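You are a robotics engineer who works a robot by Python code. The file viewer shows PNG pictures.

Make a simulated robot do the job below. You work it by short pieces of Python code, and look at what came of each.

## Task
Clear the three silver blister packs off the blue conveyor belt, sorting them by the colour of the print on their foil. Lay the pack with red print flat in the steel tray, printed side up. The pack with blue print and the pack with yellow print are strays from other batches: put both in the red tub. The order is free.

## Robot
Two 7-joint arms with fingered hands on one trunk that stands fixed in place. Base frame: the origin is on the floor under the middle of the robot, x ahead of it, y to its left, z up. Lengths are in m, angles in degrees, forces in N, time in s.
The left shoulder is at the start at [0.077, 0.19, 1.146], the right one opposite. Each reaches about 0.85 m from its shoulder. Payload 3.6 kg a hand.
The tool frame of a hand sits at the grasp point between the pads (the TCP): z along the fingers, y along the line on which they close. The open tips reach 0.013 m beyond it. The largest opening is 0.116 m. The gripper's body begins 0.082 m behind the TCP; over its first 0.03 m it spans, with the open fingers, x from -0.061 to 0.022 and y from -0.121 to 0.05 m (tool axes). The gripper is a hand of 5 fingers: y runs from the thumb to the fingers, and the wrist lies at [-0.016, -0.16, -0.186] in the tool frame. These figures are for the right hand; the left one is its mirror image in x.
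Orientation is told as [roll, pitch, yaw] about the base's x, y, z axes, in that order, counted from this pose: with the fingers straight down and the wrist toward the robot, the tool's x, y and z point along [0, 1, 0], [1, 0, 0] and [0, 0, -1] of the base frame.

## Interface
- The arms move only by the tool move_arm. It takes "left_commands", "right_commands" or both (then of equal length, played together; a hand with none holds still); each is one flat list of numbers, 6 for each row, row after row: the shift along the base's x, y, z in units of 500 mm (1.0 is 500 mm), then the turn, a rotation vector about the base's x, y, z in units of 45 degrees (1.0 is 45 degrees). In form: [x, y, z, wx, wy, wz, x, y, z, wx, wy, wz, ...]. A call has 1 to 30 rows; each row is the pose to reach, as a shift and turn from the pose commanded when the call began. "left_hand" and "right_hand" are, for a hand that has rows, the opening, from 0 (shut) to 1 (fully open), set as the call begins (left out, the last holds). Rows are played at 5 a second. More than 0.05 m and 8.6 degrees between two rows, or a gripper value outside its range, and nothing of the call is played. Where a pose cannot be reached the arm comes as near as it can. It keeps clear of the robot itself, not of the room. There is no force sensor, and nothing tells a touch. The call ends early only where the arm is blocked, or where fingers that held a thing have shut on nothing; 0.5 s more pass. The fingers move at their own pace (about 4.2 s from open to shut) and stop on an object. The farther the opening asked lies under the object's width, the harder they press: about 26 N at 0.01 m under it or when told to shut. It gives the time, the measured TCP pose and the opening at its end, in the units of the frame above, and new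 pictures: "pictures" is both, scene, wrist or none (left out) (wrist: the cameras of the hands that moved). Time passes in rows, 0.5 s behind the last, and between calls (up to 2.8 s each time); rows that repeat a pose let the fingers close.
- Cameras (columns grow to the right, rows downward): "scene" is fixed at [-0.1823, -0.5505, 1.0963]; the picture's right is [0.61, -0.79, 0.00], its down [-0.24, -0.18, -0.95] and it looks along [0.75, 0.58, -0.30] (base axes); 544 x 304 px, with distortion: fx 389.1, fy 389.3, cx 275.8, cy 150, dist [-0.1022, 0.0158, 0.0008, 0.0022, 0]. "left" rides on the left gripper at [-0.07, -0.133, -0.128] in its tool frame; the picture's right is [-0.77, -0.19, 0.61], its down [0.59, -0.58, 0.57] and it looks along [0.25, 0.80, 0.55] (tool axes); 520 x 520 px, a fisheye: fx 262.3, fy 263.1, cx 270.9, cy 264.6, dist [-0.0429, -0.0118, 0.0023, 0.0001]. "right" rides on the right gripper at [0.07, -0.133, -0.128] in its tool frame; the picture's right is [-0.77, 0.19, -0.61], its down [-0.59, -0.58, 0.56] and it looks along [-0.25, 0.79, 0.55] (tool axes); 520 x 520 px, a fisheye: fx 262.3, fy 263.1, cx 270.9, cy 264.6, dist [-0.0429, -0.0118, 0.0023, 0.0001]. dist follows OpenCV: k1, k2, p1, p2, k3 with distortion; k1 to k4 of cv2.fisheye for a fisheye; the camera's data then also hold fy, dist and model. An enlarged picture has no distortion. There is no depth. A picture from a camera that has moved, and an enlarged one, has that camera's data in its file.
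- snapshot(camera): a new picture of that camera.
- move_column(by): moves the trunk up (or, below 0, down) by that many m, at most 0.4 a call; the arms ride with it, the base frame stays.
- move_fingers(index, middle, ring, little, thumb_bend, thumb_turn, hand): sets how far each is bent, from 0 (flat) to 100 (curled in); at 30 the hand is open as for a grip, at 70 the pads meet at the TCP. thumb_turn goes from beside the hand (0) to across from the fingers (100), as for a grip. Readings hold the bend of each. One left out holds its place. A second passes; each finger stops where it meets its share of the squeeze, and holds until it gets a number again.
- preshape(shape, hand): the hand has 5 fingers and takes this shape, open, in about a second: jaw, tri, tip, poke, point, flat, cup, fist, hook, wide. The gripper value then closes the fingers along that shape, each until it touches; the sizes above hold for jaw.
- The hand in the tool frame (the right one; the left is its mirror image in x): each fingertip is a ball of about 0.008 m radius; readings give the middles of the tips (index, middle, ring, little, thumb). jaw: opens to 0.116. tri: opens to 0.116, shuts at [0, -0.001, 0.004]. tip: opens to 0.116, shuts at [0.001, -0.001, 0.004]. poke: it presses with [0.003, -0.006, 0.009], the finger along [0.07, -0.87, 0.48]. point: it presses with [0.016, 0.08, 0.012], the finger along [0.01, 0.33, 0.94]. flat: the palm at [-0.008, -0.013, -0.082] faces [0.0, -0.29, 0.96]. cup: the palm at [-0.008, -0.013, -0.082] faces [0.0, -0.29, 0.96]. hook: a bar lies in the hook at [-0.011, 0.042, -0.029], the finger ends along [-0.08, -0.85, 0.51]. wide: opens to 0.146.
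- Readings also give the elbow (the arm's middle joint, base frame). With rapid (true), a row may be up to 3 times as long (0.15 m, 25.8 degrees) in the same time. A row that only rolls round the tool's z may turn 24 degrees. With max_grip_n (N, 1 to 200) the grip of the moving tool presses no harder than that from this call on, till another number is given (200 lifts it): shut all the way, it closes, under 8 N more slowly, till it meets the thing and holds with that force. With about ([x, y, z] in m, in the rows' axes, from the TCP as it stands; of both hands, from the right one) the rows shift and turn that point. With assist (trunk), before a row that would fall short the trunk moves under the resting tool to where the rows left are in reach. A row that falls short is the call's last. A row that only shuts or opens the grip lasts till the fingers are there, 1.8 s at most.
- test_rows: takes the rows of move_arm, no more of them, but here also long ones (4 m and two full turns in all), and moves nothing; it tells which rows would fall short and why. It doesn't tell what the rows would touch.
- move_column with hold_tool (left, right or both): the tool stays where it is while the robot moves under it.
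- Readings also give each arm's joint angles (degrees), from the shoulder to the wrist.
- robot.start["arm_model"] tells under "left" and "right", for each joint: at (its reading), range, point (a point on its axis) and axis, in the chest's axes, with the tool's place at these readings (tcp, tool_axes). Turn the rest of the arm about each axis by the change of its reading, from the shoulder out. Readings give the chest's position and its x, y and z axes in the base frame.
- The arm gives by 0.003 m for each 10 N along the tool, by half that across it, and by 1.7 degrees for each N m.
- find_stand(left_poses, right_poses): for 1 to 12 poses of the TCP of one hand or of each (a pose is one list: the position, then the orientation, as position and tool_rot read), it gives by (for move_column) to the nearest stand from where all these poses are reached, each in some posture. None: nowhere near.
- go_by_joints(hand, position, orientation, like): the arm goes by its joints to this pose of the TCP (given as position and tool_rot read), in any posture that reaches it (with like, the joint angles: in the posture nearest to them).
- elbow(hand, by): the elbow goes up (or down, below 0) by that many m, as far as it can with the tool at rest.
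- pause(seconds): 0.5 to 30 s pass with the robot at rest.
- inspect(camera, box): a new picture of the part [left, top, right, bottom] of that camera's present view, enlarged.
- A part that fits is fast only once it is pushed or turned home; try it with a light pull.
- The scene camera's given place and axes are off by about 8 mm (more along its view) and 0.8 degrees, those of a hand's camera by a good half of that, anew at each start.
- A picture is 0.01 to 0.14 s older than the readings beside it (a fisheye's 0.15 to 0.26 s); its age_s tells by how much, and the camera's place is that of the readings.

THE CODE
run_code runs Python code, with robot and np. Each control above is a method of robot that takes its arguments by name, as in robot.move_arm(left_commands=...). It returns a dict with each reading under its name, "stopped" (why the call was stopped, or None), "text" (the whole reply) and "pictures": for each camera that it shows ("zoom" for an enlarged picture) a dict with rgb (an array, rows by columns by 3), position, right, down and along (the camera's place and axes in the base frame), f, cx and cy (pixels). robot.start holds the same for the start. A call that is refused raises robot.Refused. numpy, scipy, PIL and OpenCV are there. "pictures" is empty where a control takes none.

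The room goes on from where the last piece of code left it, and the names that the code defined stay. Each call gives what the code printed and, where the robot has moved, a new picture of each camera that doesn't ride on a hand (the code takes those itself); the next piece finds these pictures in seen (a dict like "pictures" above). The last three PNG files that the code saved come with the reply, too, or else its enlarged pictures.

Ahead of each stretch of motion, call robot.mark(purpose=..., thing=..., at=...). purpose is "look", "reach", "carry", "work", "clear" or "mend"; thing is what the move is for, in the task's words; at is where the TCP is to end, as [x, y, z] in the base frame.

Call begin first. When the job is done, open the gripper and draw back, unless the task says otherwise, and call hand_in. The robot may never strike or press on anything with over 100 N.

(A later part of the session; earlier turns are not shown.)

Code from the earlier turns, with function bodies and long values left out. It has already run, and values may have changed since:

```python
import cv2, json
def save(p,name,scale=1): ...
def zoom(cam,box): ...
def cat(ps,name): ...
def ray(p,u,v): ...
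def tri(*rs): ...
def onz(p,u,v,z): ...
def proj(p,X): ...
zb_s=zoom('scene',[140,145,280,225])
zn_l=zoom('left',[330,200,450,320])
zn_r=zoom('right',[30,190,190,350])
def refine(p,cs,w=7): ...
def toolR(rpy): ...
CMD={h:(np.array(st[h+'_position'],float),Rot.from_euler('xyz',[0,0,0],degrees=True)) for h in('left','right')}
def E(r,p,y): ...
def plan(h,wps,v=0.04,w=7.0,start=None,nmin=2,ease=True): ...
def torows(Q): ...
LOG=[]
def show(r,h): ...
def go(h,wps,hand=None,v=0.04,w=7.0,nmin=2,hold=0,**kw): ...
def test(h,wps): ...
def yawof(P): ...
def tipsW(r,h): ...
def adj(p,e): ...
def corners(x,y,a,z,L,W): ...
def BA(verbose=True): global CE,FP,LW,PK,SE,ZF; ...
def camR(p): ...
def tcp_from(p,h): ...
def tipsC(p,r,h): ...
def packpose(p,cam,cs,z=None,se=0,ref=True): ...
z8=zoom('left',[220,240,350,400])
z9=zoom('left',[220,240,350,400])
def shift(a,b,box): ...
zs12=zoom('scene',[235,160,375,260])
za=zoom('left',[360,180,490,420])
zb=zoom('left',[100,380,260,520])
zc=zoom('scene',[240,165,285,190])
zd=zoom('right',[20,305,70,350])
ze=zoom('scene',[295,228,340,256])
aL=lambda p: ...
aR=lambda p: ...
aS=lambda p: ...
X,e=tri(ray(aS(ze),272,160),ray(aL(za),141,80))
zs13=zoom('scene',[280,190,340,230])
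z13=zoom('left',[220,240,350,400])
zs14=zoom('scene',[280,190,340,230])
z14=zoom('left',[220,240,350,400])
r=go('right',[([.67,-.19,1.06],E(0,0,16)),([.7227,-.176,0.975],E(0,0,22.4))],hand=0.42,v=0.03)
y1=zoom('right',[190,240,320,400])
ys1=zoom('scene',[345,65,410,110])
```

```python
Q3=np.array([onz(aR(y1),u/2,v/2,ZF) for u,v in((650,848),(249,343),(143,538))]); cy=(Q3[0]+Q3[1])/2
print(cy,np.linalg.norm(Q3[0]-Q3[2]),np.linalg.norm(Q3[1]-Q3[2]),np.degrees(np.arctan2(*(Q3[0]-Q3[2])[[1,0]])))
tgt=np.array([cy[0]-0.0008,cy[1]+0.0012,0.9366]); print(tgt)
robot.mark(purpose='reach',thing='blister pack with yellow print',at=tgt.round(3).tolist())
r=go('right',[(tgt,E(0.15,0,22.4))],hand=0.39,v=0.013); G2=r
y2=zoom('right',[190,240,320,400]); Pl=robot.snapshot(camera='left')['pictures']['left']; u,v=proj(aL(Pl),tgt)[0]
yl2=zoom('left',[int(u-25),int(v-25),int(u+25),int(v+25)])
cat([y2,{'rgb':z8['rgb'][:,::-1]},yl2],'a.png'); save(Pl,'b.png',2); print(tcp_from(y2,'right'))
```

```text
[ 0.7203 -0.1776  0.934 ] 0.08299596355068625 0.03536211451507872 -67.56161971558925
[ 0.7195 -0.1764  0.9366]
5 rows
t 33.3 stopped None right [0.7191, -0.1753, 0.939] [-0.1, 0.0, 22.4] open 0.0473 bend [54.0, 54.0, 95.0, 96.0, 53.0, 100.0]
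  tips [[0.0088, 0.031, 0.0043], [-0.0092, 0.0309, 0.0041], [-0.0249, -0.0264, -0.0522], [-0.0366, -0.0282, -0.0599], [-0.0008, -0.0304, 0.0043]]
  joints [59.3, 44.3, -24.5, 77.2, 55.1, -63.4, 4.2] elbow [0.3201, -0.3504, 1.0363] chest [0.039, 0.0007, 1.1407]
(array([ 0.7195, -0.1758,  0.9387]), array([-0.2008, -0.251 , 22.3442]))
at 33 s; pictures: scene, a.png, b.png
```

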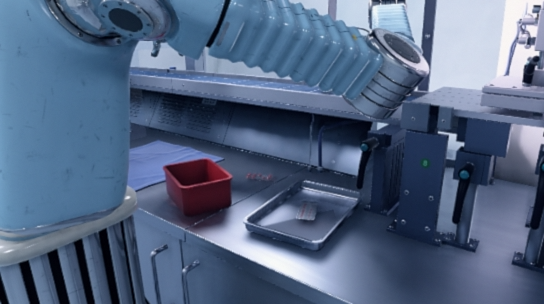

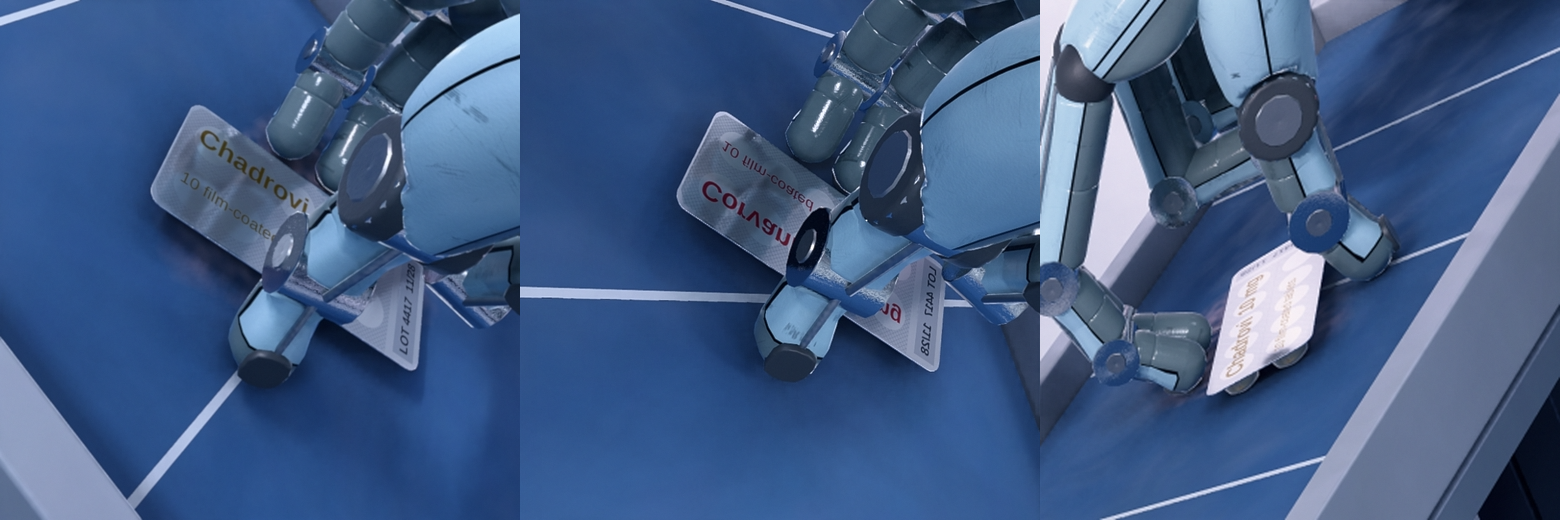

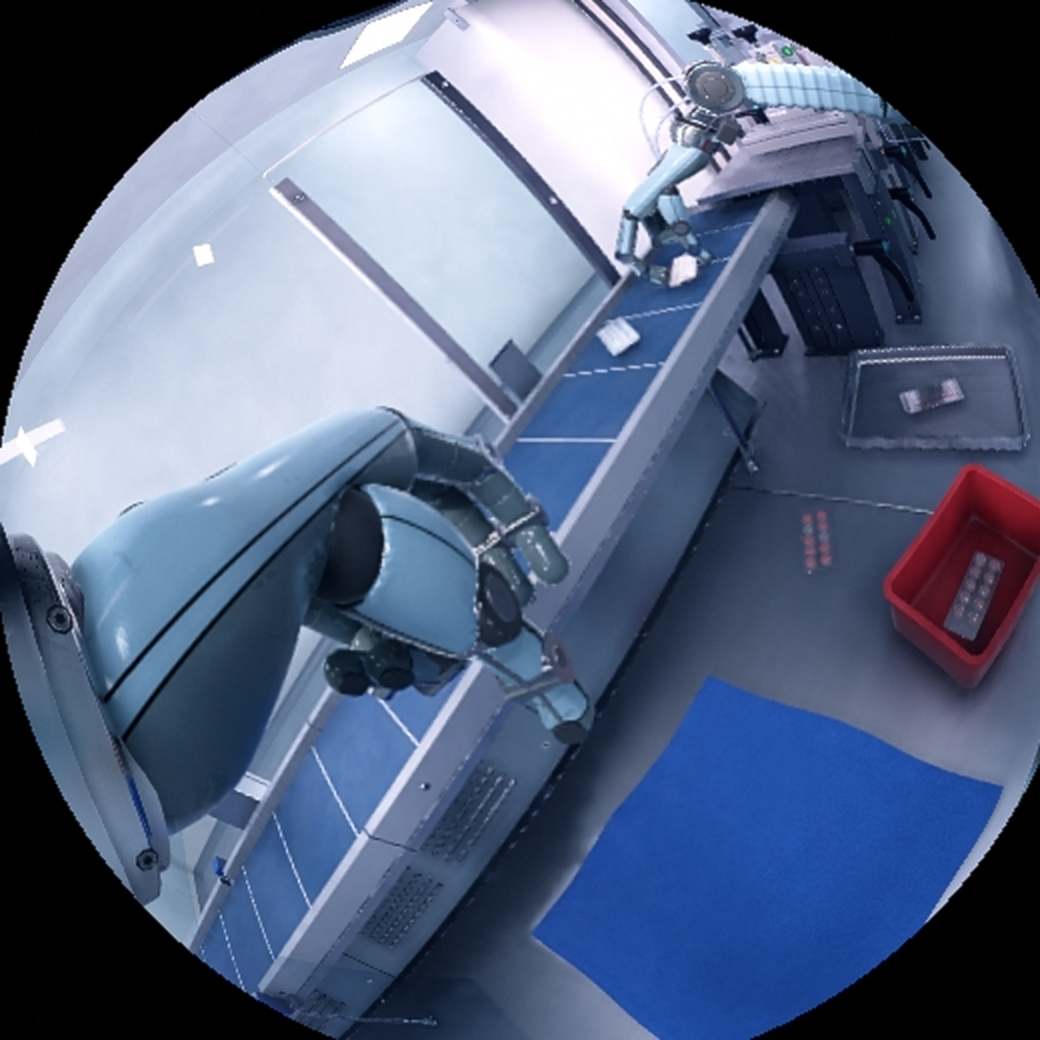

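```python
r=robot.move_arm(right_commands=[0]*6,right_hand=0.0,max_grip_n=2); show(r,'right')
y3=zoom('right',[190,240,320,400])
if 0.030<r['right_opening']<0.037:
    robot.mark(purpose='carry',thing='blister pack with yellow print',at=[0.356,0.078,0.758])
    r=go('right',[(tgt+[0,0,.013],E(0.15,0,22.4))],v=0.005)
y4=zoom('right',[190,240,320,400]); yl4=zoom('left',[int(u-25),int(v-25),int(u+25),int(v+25)])
cat([y3,y4,yl4],'a.png')
zt=zoom('left',[435,225,520,350]); save(zt,'b.png',2)
```

```text
t 34.7 stopped None right [0.7189, -0.1752, 0.9391] [0.0, -0.1, 22.4] open 0.0329 bend [58.0, 59.0, 97.0, 98.0, 59.0, 100.0]
  tips [[0.0086, 0.0255, 0.0055], [-0.0086, 0.0238, 0.005], [-0.0257, -0.0263, -0.0548], [-0.0371, -0.0291, -0.0626], [-0.0007, -0.0248, 0.0043]]
  joints [59.2, 44.4, -24.4, 77.4, 55.0, -63.2, 4.3] elbow [0.3183, -0.3512, 1.0332] chest [0.0395, 0.0001, 1.1412]
5 rows
t 36.2 stopped None right [0.7191, -0.1762, 0.9507] [0.0, 0.0, 22.4] open 0.0279 bend [58.0, 59.0, 97.0, 98.0, 59.0, 100.0]
  tips [[0.0094, 0.0241, 0.0052], [-0.0089, 0.0235, 0.005], [-0.0241, -0.0273, -0.0558], [-0.0377, -0.0289, -0.0633], [-0.0002, -0.0241, 0.0039]]
  joints [60.3, 44.7, -24.2, 77.4, 55.5, -64.6, 4.4] elbow [0.3243, -0.35, 1.0387] chest [0.04, -0.0, 1.1411]
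at 37 s; pictures: scene, a.png, b.png
```

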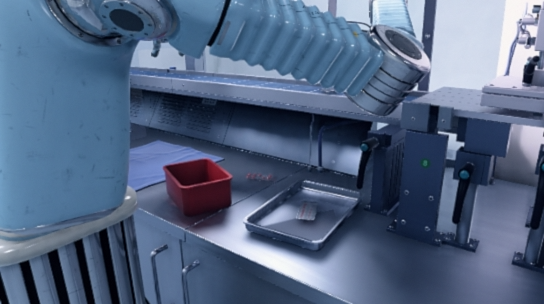

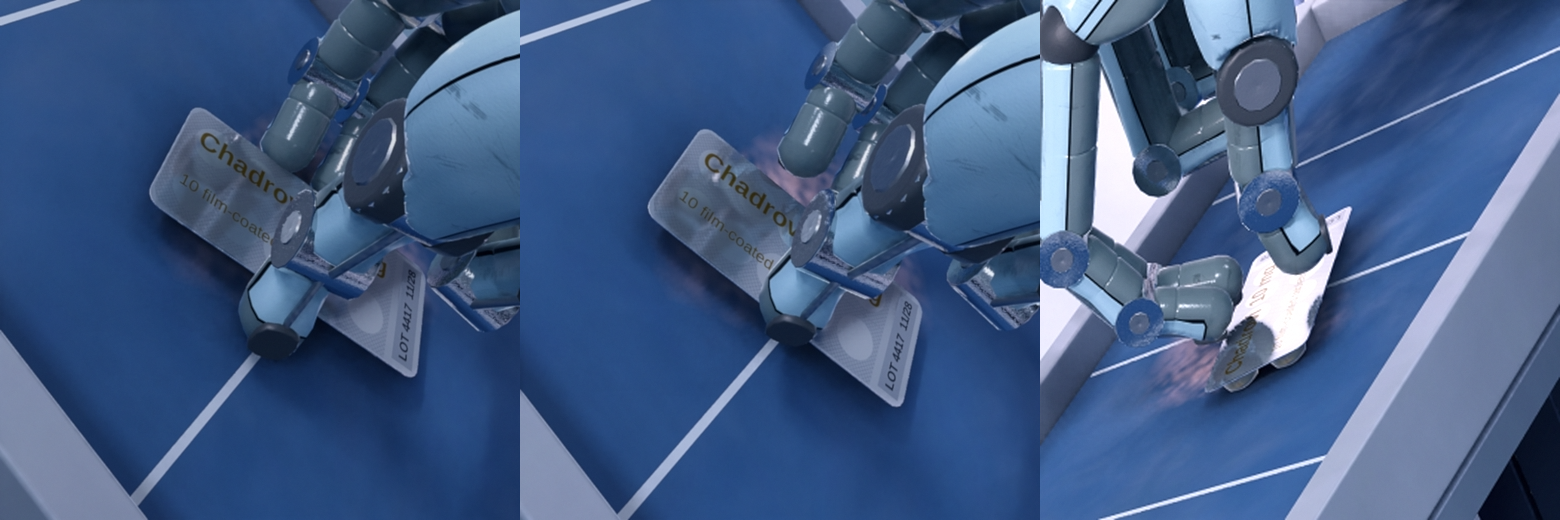

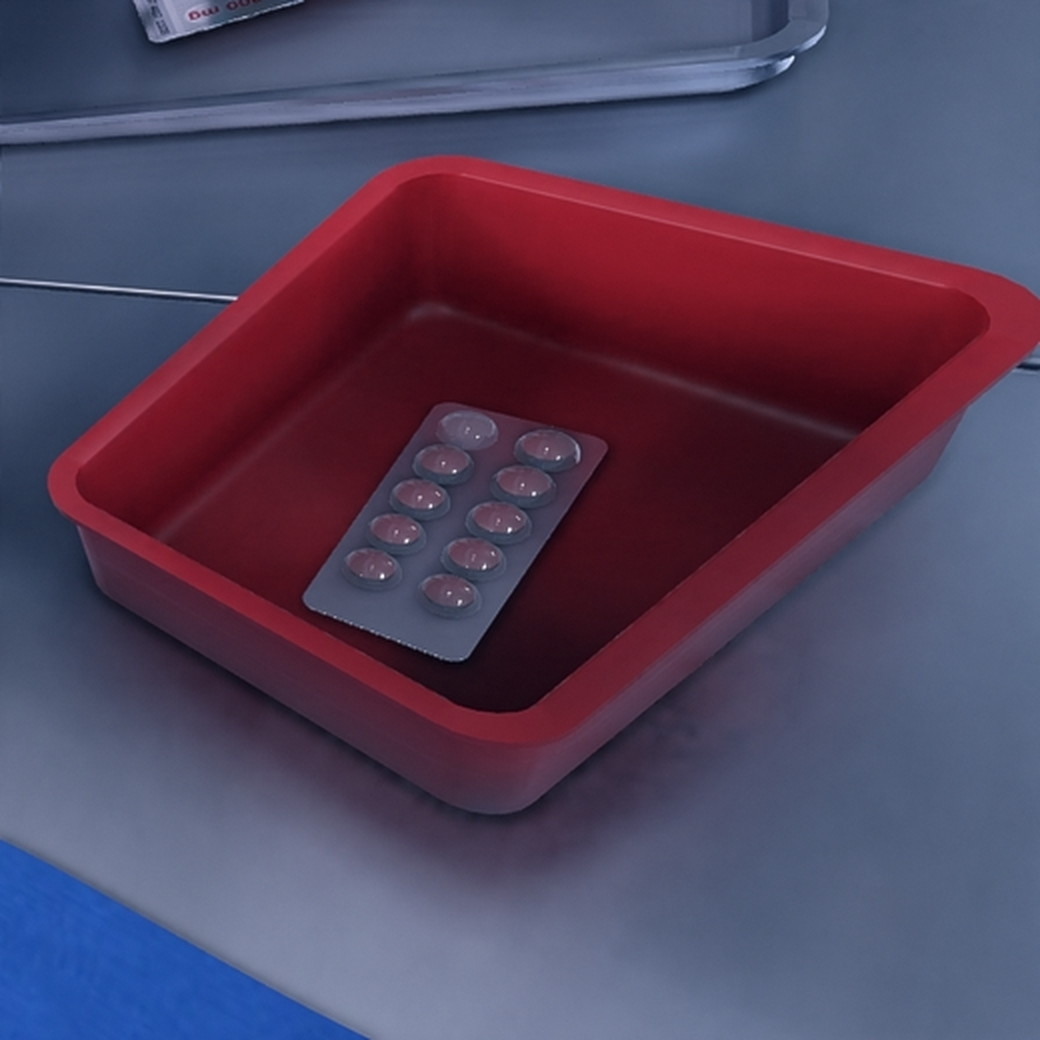

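```python
y5=zoom('right',[190,240,320,400]); yl5=zoom('left',[int(u-25),int(v-25),int(u+25),int(v+25)])
cat([y5,yl5,yl2],'a.png')
print(LOG[-1]['text'])
def big(p,box,s=4,flip=False):
    a=p['rgb'][:,::-1] if flip else p['rgb']
    return {'rgb':cv2.resize(np.ascontiguousarray(a[box[1]:box[3],box[0]:box[2]]),None,fx=s,fy=s,interpolation=cv2.INTER_CUBIC)}
cat([big(y3,[140,80,440,390],2.5),big(z9,[140,80,440,390],2.5,True)],'b.png')
```

```text
t: 36.2
left_position: [0.4804, 0.3007, 1.0399]
left_tool_rot: [-0.1, -0.2, -35.1]
left_opening: 0.0525
left_shape: tri
left_bend: [52.0, 52.0, 95.0, 96.0, 52.0, 100.0]
left_fingertips: [[-0.0091, 0.0342, 0.0051], [0.0105, 0.0333, 0.0041], [0.0247, -0.0264, -0.0506], [0.0371, -0.0289, -0.0602], [-0.0001, -0.0352, 0.0057]]
left_joint angles: [20.3, 68.7, 22.3, 115.1, 89.6, -81.7, -6.4]
left_elbow: [0.1446, 0.4818, 1.0456]
right_position: [0.7191, -0.1762, 0.9507]
right_tool_rot: [0.0, 0.0, 22.4]
right_opening: 0.0279
right_shape: tri
right_bend: [58.0, 59.0, 97.0, 98.0, 59.0, 100.0]
right_fingertips: [[0.0094, 0.0241, 0.0052], [-0.0089, 0.0235, 0.005], [-0.0241, -0.0273, -0.0558], [-0.0377, -0.0289, -0.0633], [-0.0002, -0.0241, 0.0039]]
right_joint angles: [60.3, 44.7, -24.2, 77.4, 55.5, -64.6, 4.4]
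right_elbow: [0.3243, -0.35, 1.0387]
right joints allow a turn about the tool's z of: [90.0, -40.0]
trunk travel left (down, up): [-0.334, 0.429]
chest position: [0.04, -0.0, 1.1411]
chest axes: [[0.9916, 0.0001, -0.1296], [-0.0001, 1.0, -0.0001], [0.1296, 0.0001, 0.9916]]
at 37 s; pictures: a.png, b.png
```

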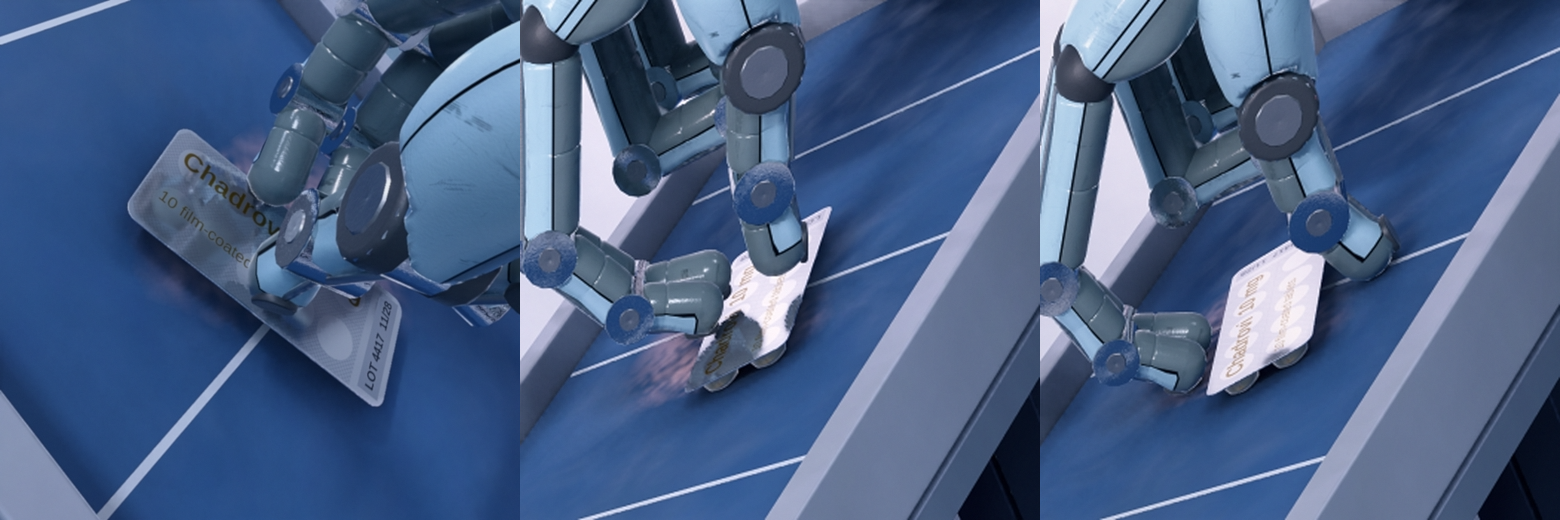

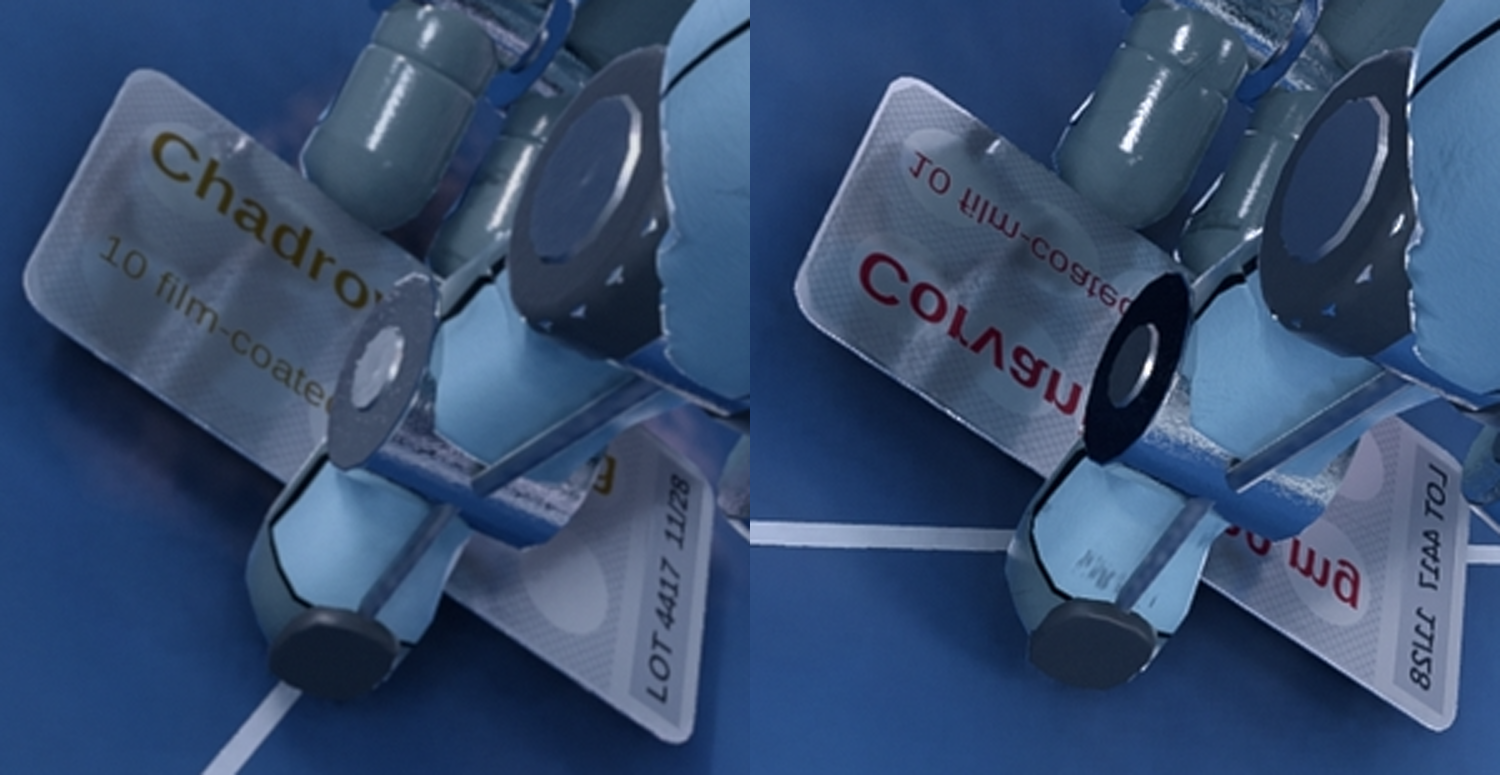

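```python
Q3=np.array([onz(aR(y5),a,b,ZF) for a,b in((380,411),(184,125),(124,210))]); cy=(Q3[0]+Q3[1])/2
yw=np.degrees(np.arctan2(*(Q3[0]-Q3[2])[[1,0]]))+90
print(cy,np.linalg.norm(Q3[0]-Q3[2]),np.linalg.norm(Q3[1]-Q3[2]),yw)
robot.mark(purpose='mend',thing='blister pack with yellow print',at=tgt.round(3).tolist())
r=robot.move_arm(right_commands=[0]*6,right_hand=0.38); show(r,'right')
tgt=np.array([0.7188,-0.1752,0.9368])
r=go('right',[(tgt,E(0.15,0,21.8))],v=0.008)
y6=zoom('right',[190,240,320,400]); yl6=zoom('left',[int(u-18),int(v-14),int(u+14),int(v+18)])
r=robot.move_arm(right_commands=[0]*6,right_hand=0.0,max_grip_n=1.3); show(r,'right')
y7=zoom('right',[190,240,320,400]); yl7=zoom('left',[int(u-18),int(v-14),int(u+14),int(v+18)])
cat([y6,y7],'a.png'); cat([yl6,yl7],'b.png')
```

```text
[ 0.7185 -0.1805  0.934 ] 0.08276465104218042 0.03531870285528198 16.083365444521732
t 38.0 stopped None right [0.7191, -0.1764, 0.9507] [0.0, 0.0, 22.4] open 0.0445 bend [55.0, 55.0, 95.0, 96.0, 54.0, 100.0]
  tips [[0.009, 0.0301, 0.0033], [-0.009, 0.0297, 0.0049], [-0.0258, -0.0259, -0.0517], [-0.0377, -0.0297, -0.0591], [-0.0005, -0.0309, 0.0046]]
  joints [60.3, 44.8, -24.2, 77.4, 55.5, -64.6, 4.5] elbow [0.3243, -0.35, 1.0387] chest [0.04, -0.0, 1.1411]
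4 rows
t 39.2 stopped None right [0.7207, -0.1751, 0.9386] [0.0, -0.2, 21.9] open 0.0442 bend [55.0, 55.0, 95.0, 96.0, 55.0, 100.0]
  tips [[0.0086, 0.0302, 0.0031], [-0.009, 0.0297, 0.0049], [-0.0258, -0.0259, -0.0517], [-0.0377, -0.0297, -0.0591], [-0.0005, -0.0309, 0.0046]]
  joints [59.0, 44.3, -24.4, 77.8, 54.3, -63.4, 5.3] elbow [0.3253, -0.3516, 1.0333] chest [0.0397, 0.0001, 1.1412]
t 40.5 stopped None right [0.7206, -0.1746, 0.9384] [0.0, -0.2, 21.9] open 0.0342 bend [59.0, 59.0, 96.0, 97.0, 57.0, 100.0]
  tips [[0.01, 0.0238, 0.0042], [-0.0089, 0.0233, 0.005], [-0.0247, -0.027, -0.0533], [-0.0371, -0.0287, -0.0619], [0.0011, -0.0265, 0.0041]]
  joints [59.0, 44.2, -24.4, 77.8, 54.3, -63.3, 5.2] elbow [0.3253, -0.3516, 1.0333] chest [0.0396, 0.0001, 1.1411]
at 41 s; pictures: scene, a.png, b.png
```

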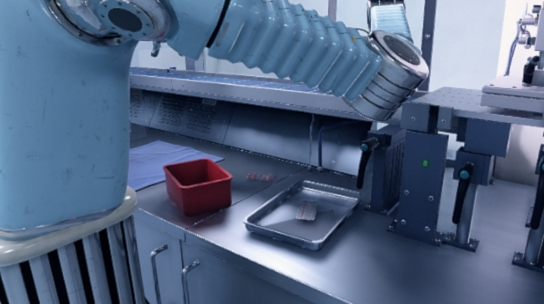

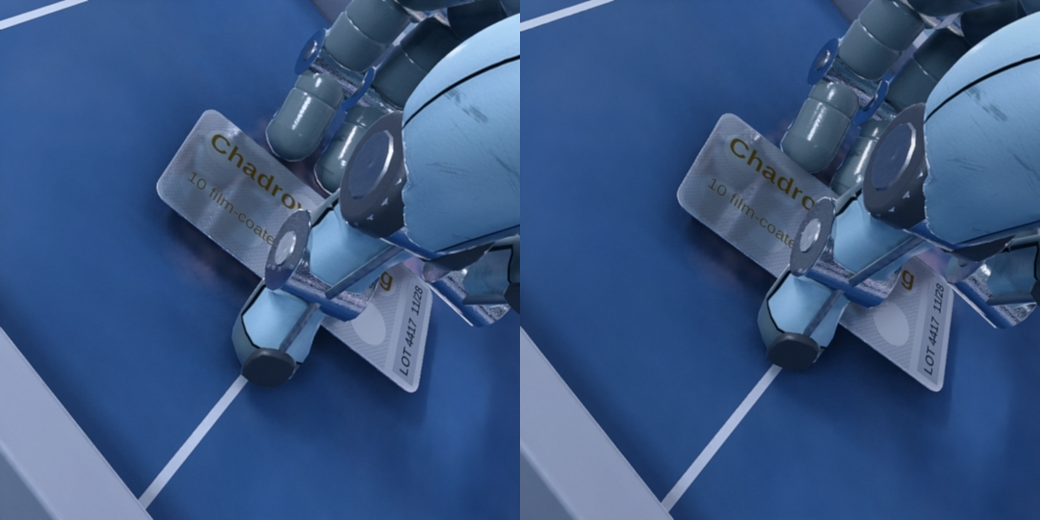

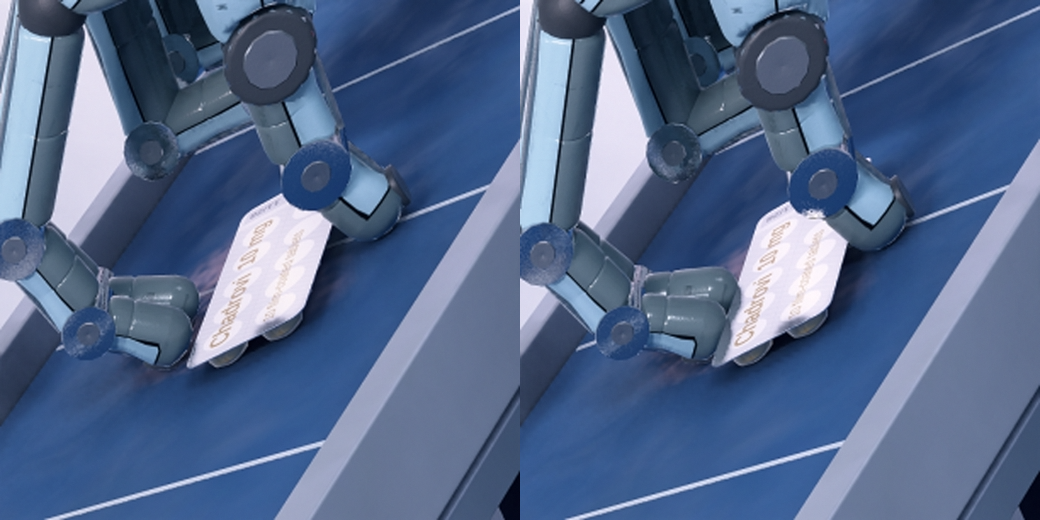

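```python
def liftoff(h,zs=(1,1.8,2.5,3.3,4.5,6.5,9,11)):
    Q=np.array([[0,0,z/1000,0,0,0] for z in zs]); r=robot.move_arm(**{h+'_commands':torows(Q)}); LOG.append(r)
    CMD[h]=(CMD[h][0]+Q[-1,:3],CMD[h][1]); show(r,h); return r
y7b=zoom('right',[190,240,320,400])
robot.mark(purpose='carry',thing='blister pack with yellow print',at=[0.356,0.078,0.758])
r=liftoff('right')
y8=zoom('right',[190,240,320,400]); yl8=zoom('left',[int(u-18),int(v-14),int(u+14),int(v+18)]); y9=zoom('right',[190,240,320,400])
cat([y7b,y8,y9],'a.png'); cat([yl7,yl8],'b.png')
print(shift(y7b,y8,[175,135,260,240]),shift(y7b,y8,[370,300,420,370]),shift(y8,y9,[175,135,260,240]))
```

```text
t 42.5 stopped None right [0.7195, -0.1759, 0.9487] [0.0, 0.1, 21.9] open 0.0342 bend [59.0, 59.0, 96.0, 98.0, 58.0, 100.0]
  tips [[0.01, 0.0238, 0.0042], [-0.0089, 0.0233, 0.005], [-0.0256, -0.0268, -0.0537], [-0.036, -0.0285, -0.0629], [0.0011, -0.0265, 0.0041]]
  joints [60.0, 44.7, -24.2, 77.9, 54.8, -64.6, 5.3] elbow [0.3238, -0.3521, 1.0387] chest [0.04, 0.0001, 1.1411]
(-2.2, 0.24, 0.87) (-4.2, 3.16, 0.94) (-0.01, -0.01, 1.0)
at 42 s; pictures: scene, a.png, b.png
```

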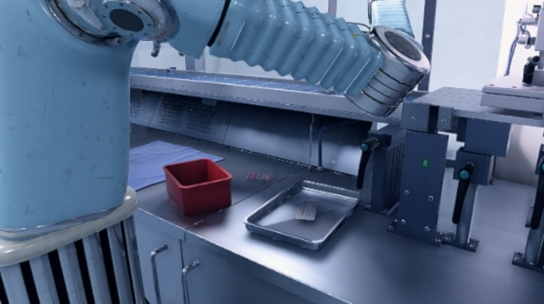

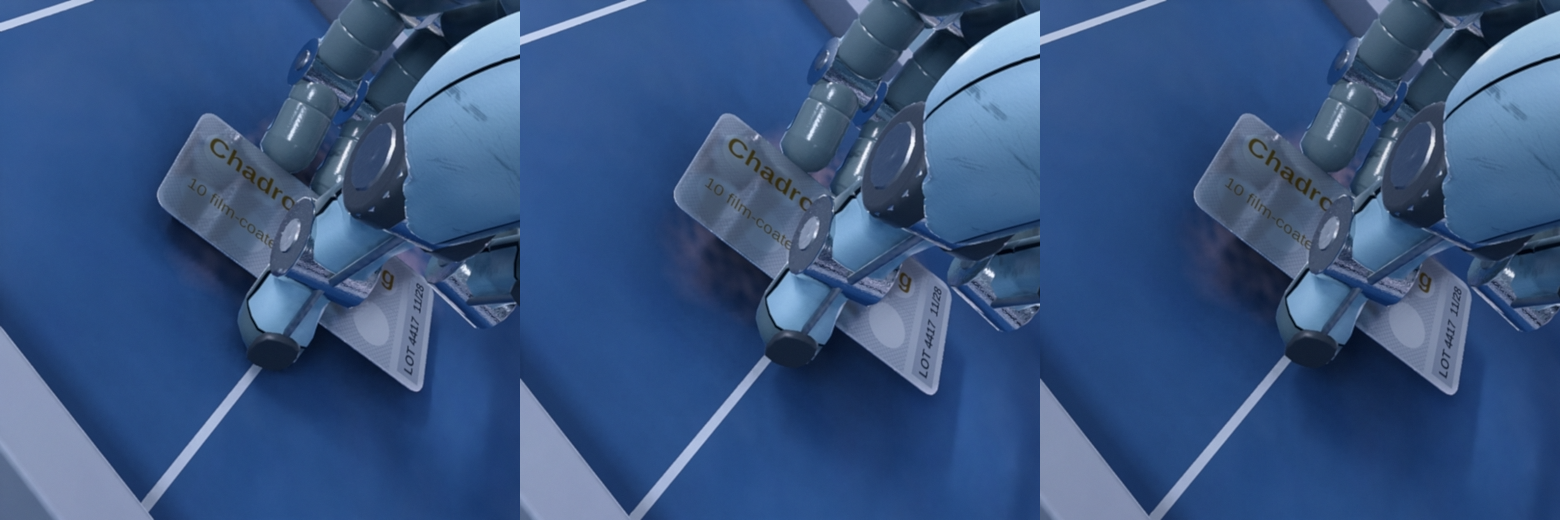

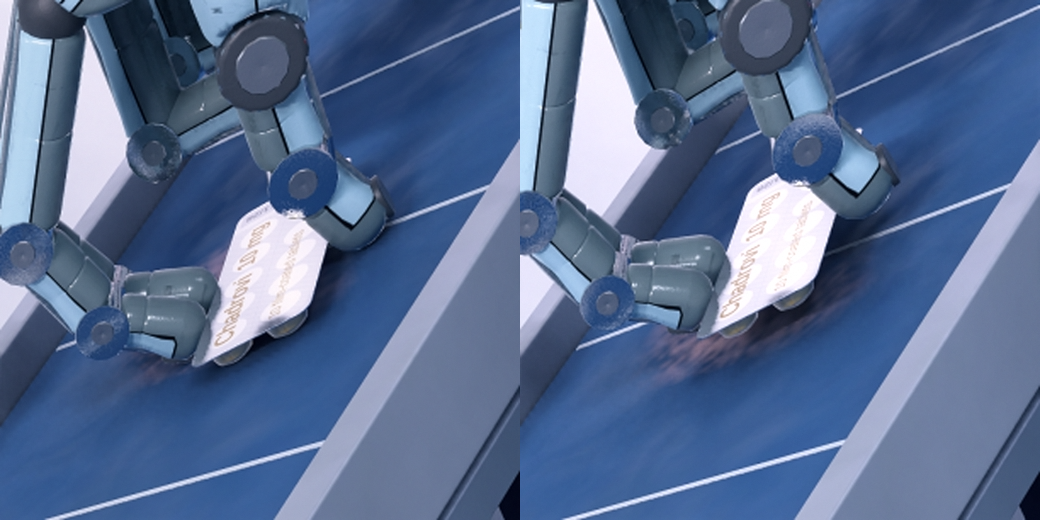

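```python
for z in (0.788,0.792):
    TI=np.array([onz(aL(zt),a/2,b/2,z) for a,b in((418,165),(1018,297),(503,733),(62,490))])
    print(z,TI,TI.mean(0),[round(float(np.linalg.norm(TI[j]-TI[(j+1)%4])),4) for j in range(4)],np.degrees(np.arctan2(*(TI[3]+TI[2]-TI[0]-TI[1])[[1,0]])))
for (a,b),s in zip(((418,165),(1018,297),(503,733),(62,490)),((355,122),(172,158),(101,80),(264,51))): print(tri(ray(aL(zt),a/2,b/2),ray(aS(zb_s),*s)))
print('old pack',[onz(aL(zt),a/2,b/2,.725) for a,b in((437,400),(612,440),(464,665),(300,603))])
wp=[([.708,-.170,.980],E(0,0,23)),([.58,-.10,.985],E(0,0,38)),([.44,.02,.93],E(0,0,60)),([.365,.075,.85],E(0,0,71)),([.358,.080,.815],E(0,0,72))]
test('right',wp+[([.358,.080,.755],E(0,0,72))])
```

```text
0.788 [[ 0.3842 -0.0078  0.788 ]
 [ 0.2865  0.0309  0.788 ]
 [ 0.3421  0.1675  0.788 ]
 [ 0.4381  0.1274  0.788 ]] [0.3627 0.0795 0.788 ] [0.1051, 0.1476, 0.104, 0.1456] 68.04659056767116
0.792 [[ 0.3837 -0.0043  0.792 ]
 [ 0.287   0.0339  0.792 ]
 [ 0.3421  0.1691  0.792 ]
 [ 0.437   0.1295  0.792 ]] [0.3624 0.082  0.792 ] [0.104, 0.146, 0.1029, 0.144] 68.04659056767117
(array([ 0.3833, -0.0051,  0.7905]), [0.0007, 0.0007])
(array([0.2858, 0.0351, 0.7922]), [0.0015, 0.0015])
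(array([0.3418, 0.1689, 0.7908]), [0.0004, 0.0004])
(array([0.438 , 0.1282, 0.7905]), [0.0007, 0.0007])
old pack [array([0.3723, 0.0369, 0.725 ]), array([0.337 , 0.0435, 0.725 ]), array([0.3531, 0.1253, 0.725 ]), array([0.3881, 0.1182, 0.725 ])]
every row is in reach
right fingertips at the last pose, as now bent (base frame): [[0.356, 0.106, 0.752], [0.374, 0.099, 0.751], [0.375, 0.047, 0.81], [0.385, 0.041, 0.819], [0.35, 0.054, 0.752]]
at 42 s; pictures: scene
```

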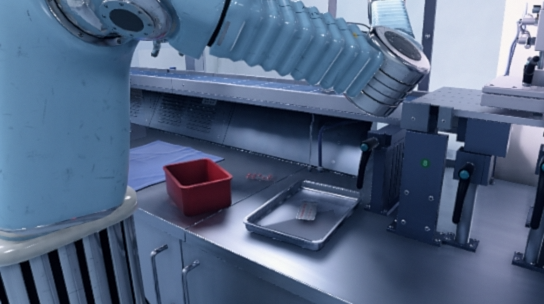

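```python
robot.mark(purpose='carry',thing='blister pack with yellow print',at=[0.360,0.088,0.757])
wp=[([.708,-.170,.980],E(0,0,23)),([.58,-.10,.985],E(0,0,38)),([.44,.025,.93],E(0,0,60)),([.367,.082,.85],E(0,0,71)),([.3595,.088,.815],E(0,0,72))]
r=go('right',wp,v=0.028); G3=r
y10=zoom('right',[190,240,320,400]); Pr10=robot.snapshot(camera='right')['pictures']['right']; zt2=zoom('left',[435,215,520,350]); zs15=zoom('scene',[150,120,260,220])
cat([y10,Pr10,zt2],'a.png'); save(zs15,'b.png',2); print(shift(y9,y10,[175,135,260,240]))
```

```text
22 rows
t 47.3 stopped None right [0.3599, 0.0887, 0.8166] [-0.2, 0.0, 72.0] open 0.0342 bend [59.0, 60.0, 96.0, 98.0, 58.0, 100.0]
  tips [[0.01, 0.0238, 0.0042], [-0.0089, 0.0233, 0.005], [-0.0256, -0.0268, -0.0537], [-0.036, -0.0285, -0.0629], [0.0011, -0.0265, 0.0041]]
  joints [36.3, 35.0, -48.6, 128.6, 44.7, -63.5, 4.4] elbow [0.2422, -0.3308, 0.917] chest [0.0398, 0.0002, 1.1411]
(-0.03, -0.07, 0.55)
at 47 s; pictures: scene, a.png, b.png
```

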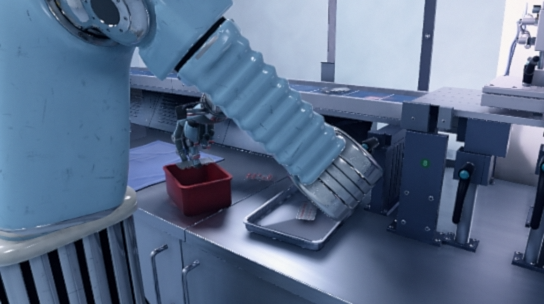

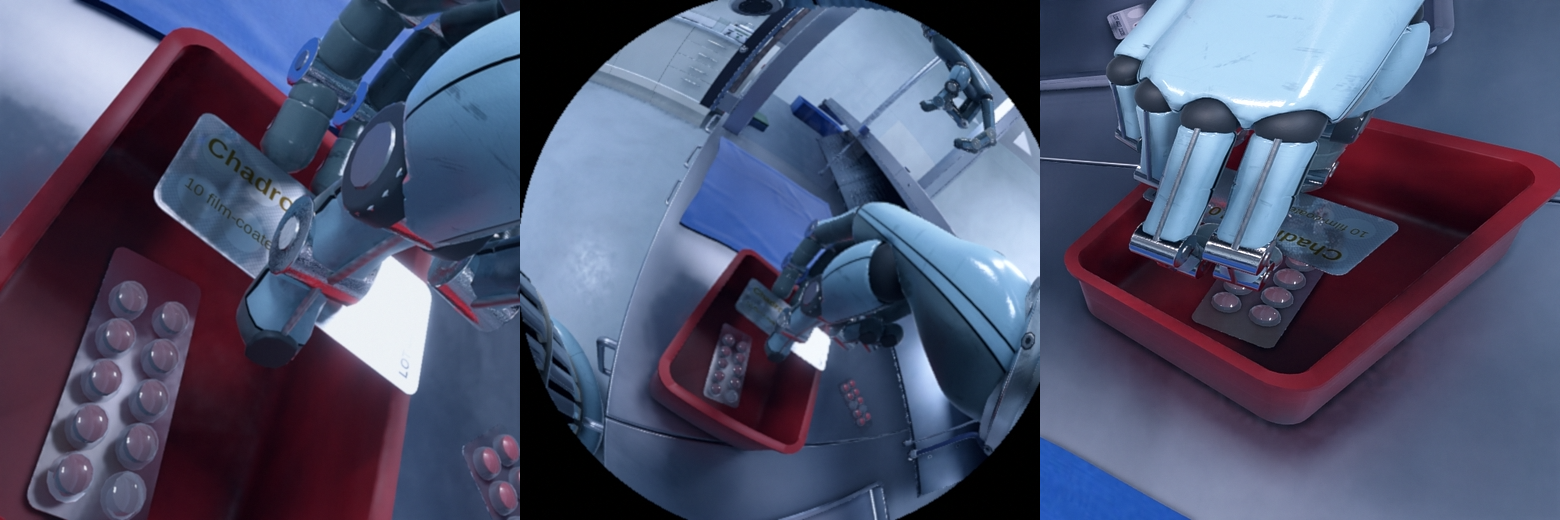

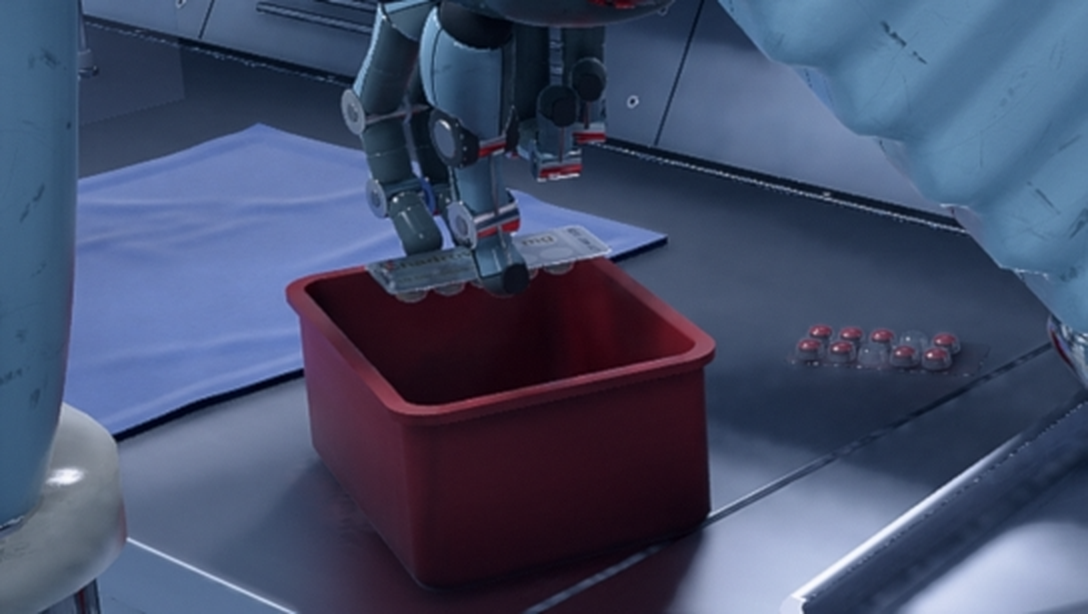

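```python
TC=np.array([.3623,.0818]); ua=np.array([np.cos(np.radians(68)),np.sin(np.radians(68))]); ub=np.array([-ua[1],ua[0]])
def intub(X): return np.array([(X[:2]-TC)@ua,(X[:2]-TC)@ub])
cs=np.array([intub(onz(aR(y10),a,b,.810)) for a,b in((414,398),(206,109),(150,192))]); print(cs)
cs2=np.array([intub(onz(aS(zs15),a/2,b/2,.810)) for a,b in((613,251),(364,264),(391,294))]); print(cs2)
if np.abs(cs[:,1]).max()<0.047 and np.abs(cs2[:,1]).max()<0.048:
    robot.mark(purpose='carry',thing='blister pack with yellow print',at=[0.359,0.087,0.749])
    r=go('right',[([.3585,.0865,.749],E(0,0,72))],v=0.018)
    y11=zoom('right',[190,240,320,400])
    robot.mark(purpose='clear',thing='blister pack with yellow print',at=[0.359,0.087,0.749])
    r=robot.move_arm(right_commands=[0]*6,right_hand=0.39); show(r,'right')
    y12=zoom('right',[190,240,320,400]); zs16=zoom('scene',[150,120,260,220])
    cat([y11,y12],'a.png'); save(zs16,'b.png',2)
```

```text
[[-0.0165 -0.0417]
 [ 0.0202  0.041 ]
 [-0.0143  0.0422]]
[[-0.0104 -0.0433]
 [ 0.0251  0.0396]
 [-0.0113  0.0411]]
6 rows
t 48.8 stopped None right [0.3596, 0.0859, 0.7512] [-0.2, 0.0, 72.0] open 0.0342 bend [59.0, 60.0, 96.0, 98.0, 58.0, 100.0]
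  tips [[0.01, 0.0238, 0.0042], [-0.0089, 0.0233, 0.005], [-0.0256, -0.0268, -0.0537], [-0.036, -0.0285, -0.0629], [0.0011, -0.0265, 0.0041]]
  joints [30.8, 34.6, -53.0, 120.7, 41.1, -53.8, -2.0] elbow [0.2131, -0.3347, 0.9005] chest [0.0398, 0.0001, 1.1411]
t 49.8 stopped None right [0.3596, 0.0857, 0.7512] [-0.1, 0.0, 71.9] open 0.0432 bend [55.0, 56.0, 96.0, 98.0, 55.0, 100.0]
  tips [[0.0099, 0.0299, 0.004], [-0.0095, 0.028, 0.0049], [-0.0256, -0.0272, -0.0543], [-0.0381, -0.0291, -0.0624], [0.0003, -0.0315, 0.0052]]
  joints [30.8, 34.7, -53.0, 120.8, 41.1, -53.8, -2.0] elbow [0.2131, -0.3347, 0.9005] chest [0.0399, 0.0001, 1.1411]
at 50 s; pictures: scene, a.png, b.png
```

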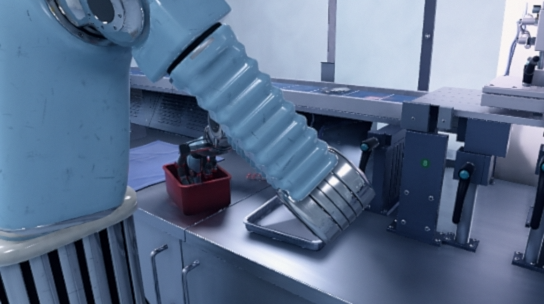

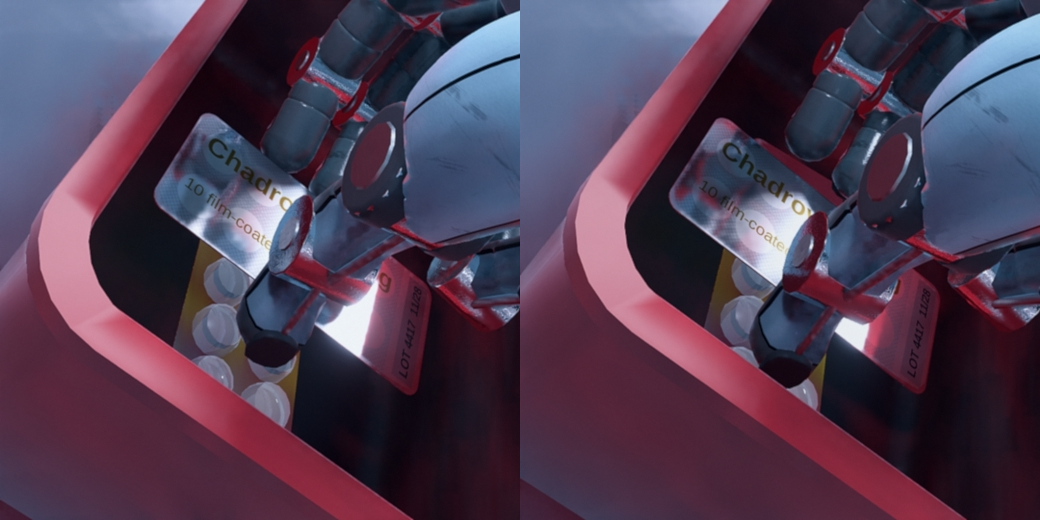

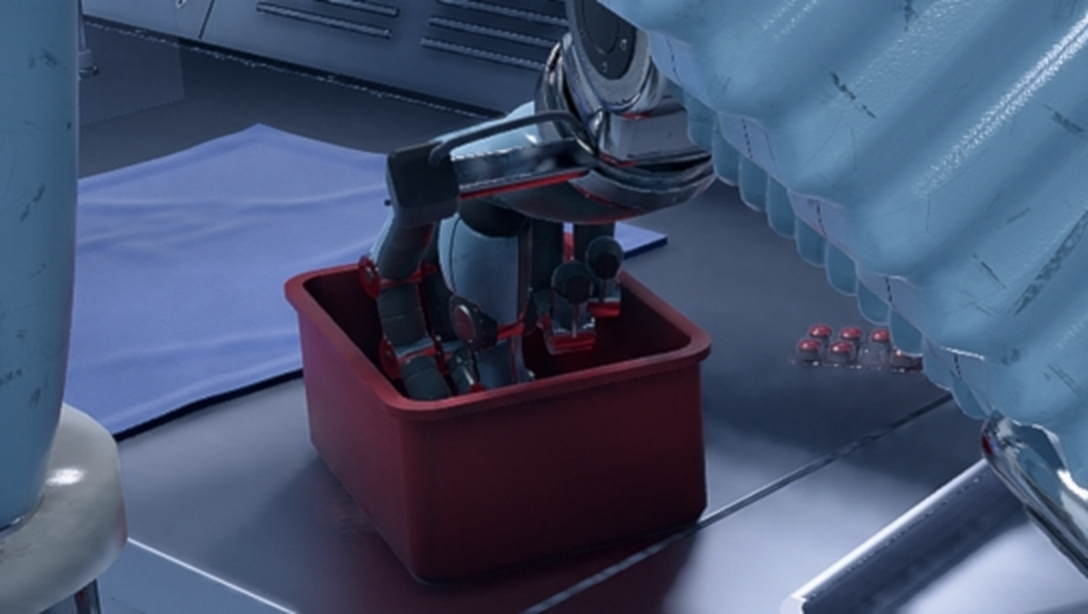

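```python
robot.mark(purpose='reach',thing='blister pack with blue print',at=[0.756,-0.046,0.937])
wp=[([.3578,.0845,.785],E(0,0,72)),([.361,.083,.83],E(0,0,72)),([.45,.05,.94],E(0,0,66)),([.60,.0,.995],E(0,0,57)),([.735,-.040,.988],E(0,0,51.5)),([.756,-.046,.968],E(0,0,50.8))]
r=go('right',wp,v=0.04); G4=r
b1=zoom('right',[190,240,320,400]); save(b1,'a.png',2)
zt3=zoom('left',[435,225,520,350]); cat([zt,zt3],'b.png'); print(tcp_from(b1,'right'))
print(proj(aR(b1),corners(*PK[1],ZF,*LW))*2)
```

```text
17 rows
t 53.7 stopped None right [0.7562, -0.046, 0.9693] [0.0, 0.0, 51.0] open 0.0442 bend [55.0, 54.0, 95.0, 96.0, 55.0, 100.0]
  tips [[0.0099, 0.0299, 0.004], [-0.0087, 0.0296, 0.0058], [-0.025, -0.0258, -0.0507], [-0.0371, -0.0297, -0.0594], [0.0003, -0.0315, 0.0052]]
  joints [82.3, 27.4, -28.4, 36.5, 77.8, -64.5, -39.6] elbow [0.3873, -0.2313, 1.1123] chest [0.04, 0.0002, 1.1411]
(array([ 0.757 , -0.0473,  0.9682]), array([-0.1455, -0.2077, 50.982 ]))
[[265.8989 287.6927]
 [157.4318 478.1687]
 [676.1287 803.9451]
 [710.7115 590.787 ]]
at 54 s; pictures: scene, a.png, b.png
```

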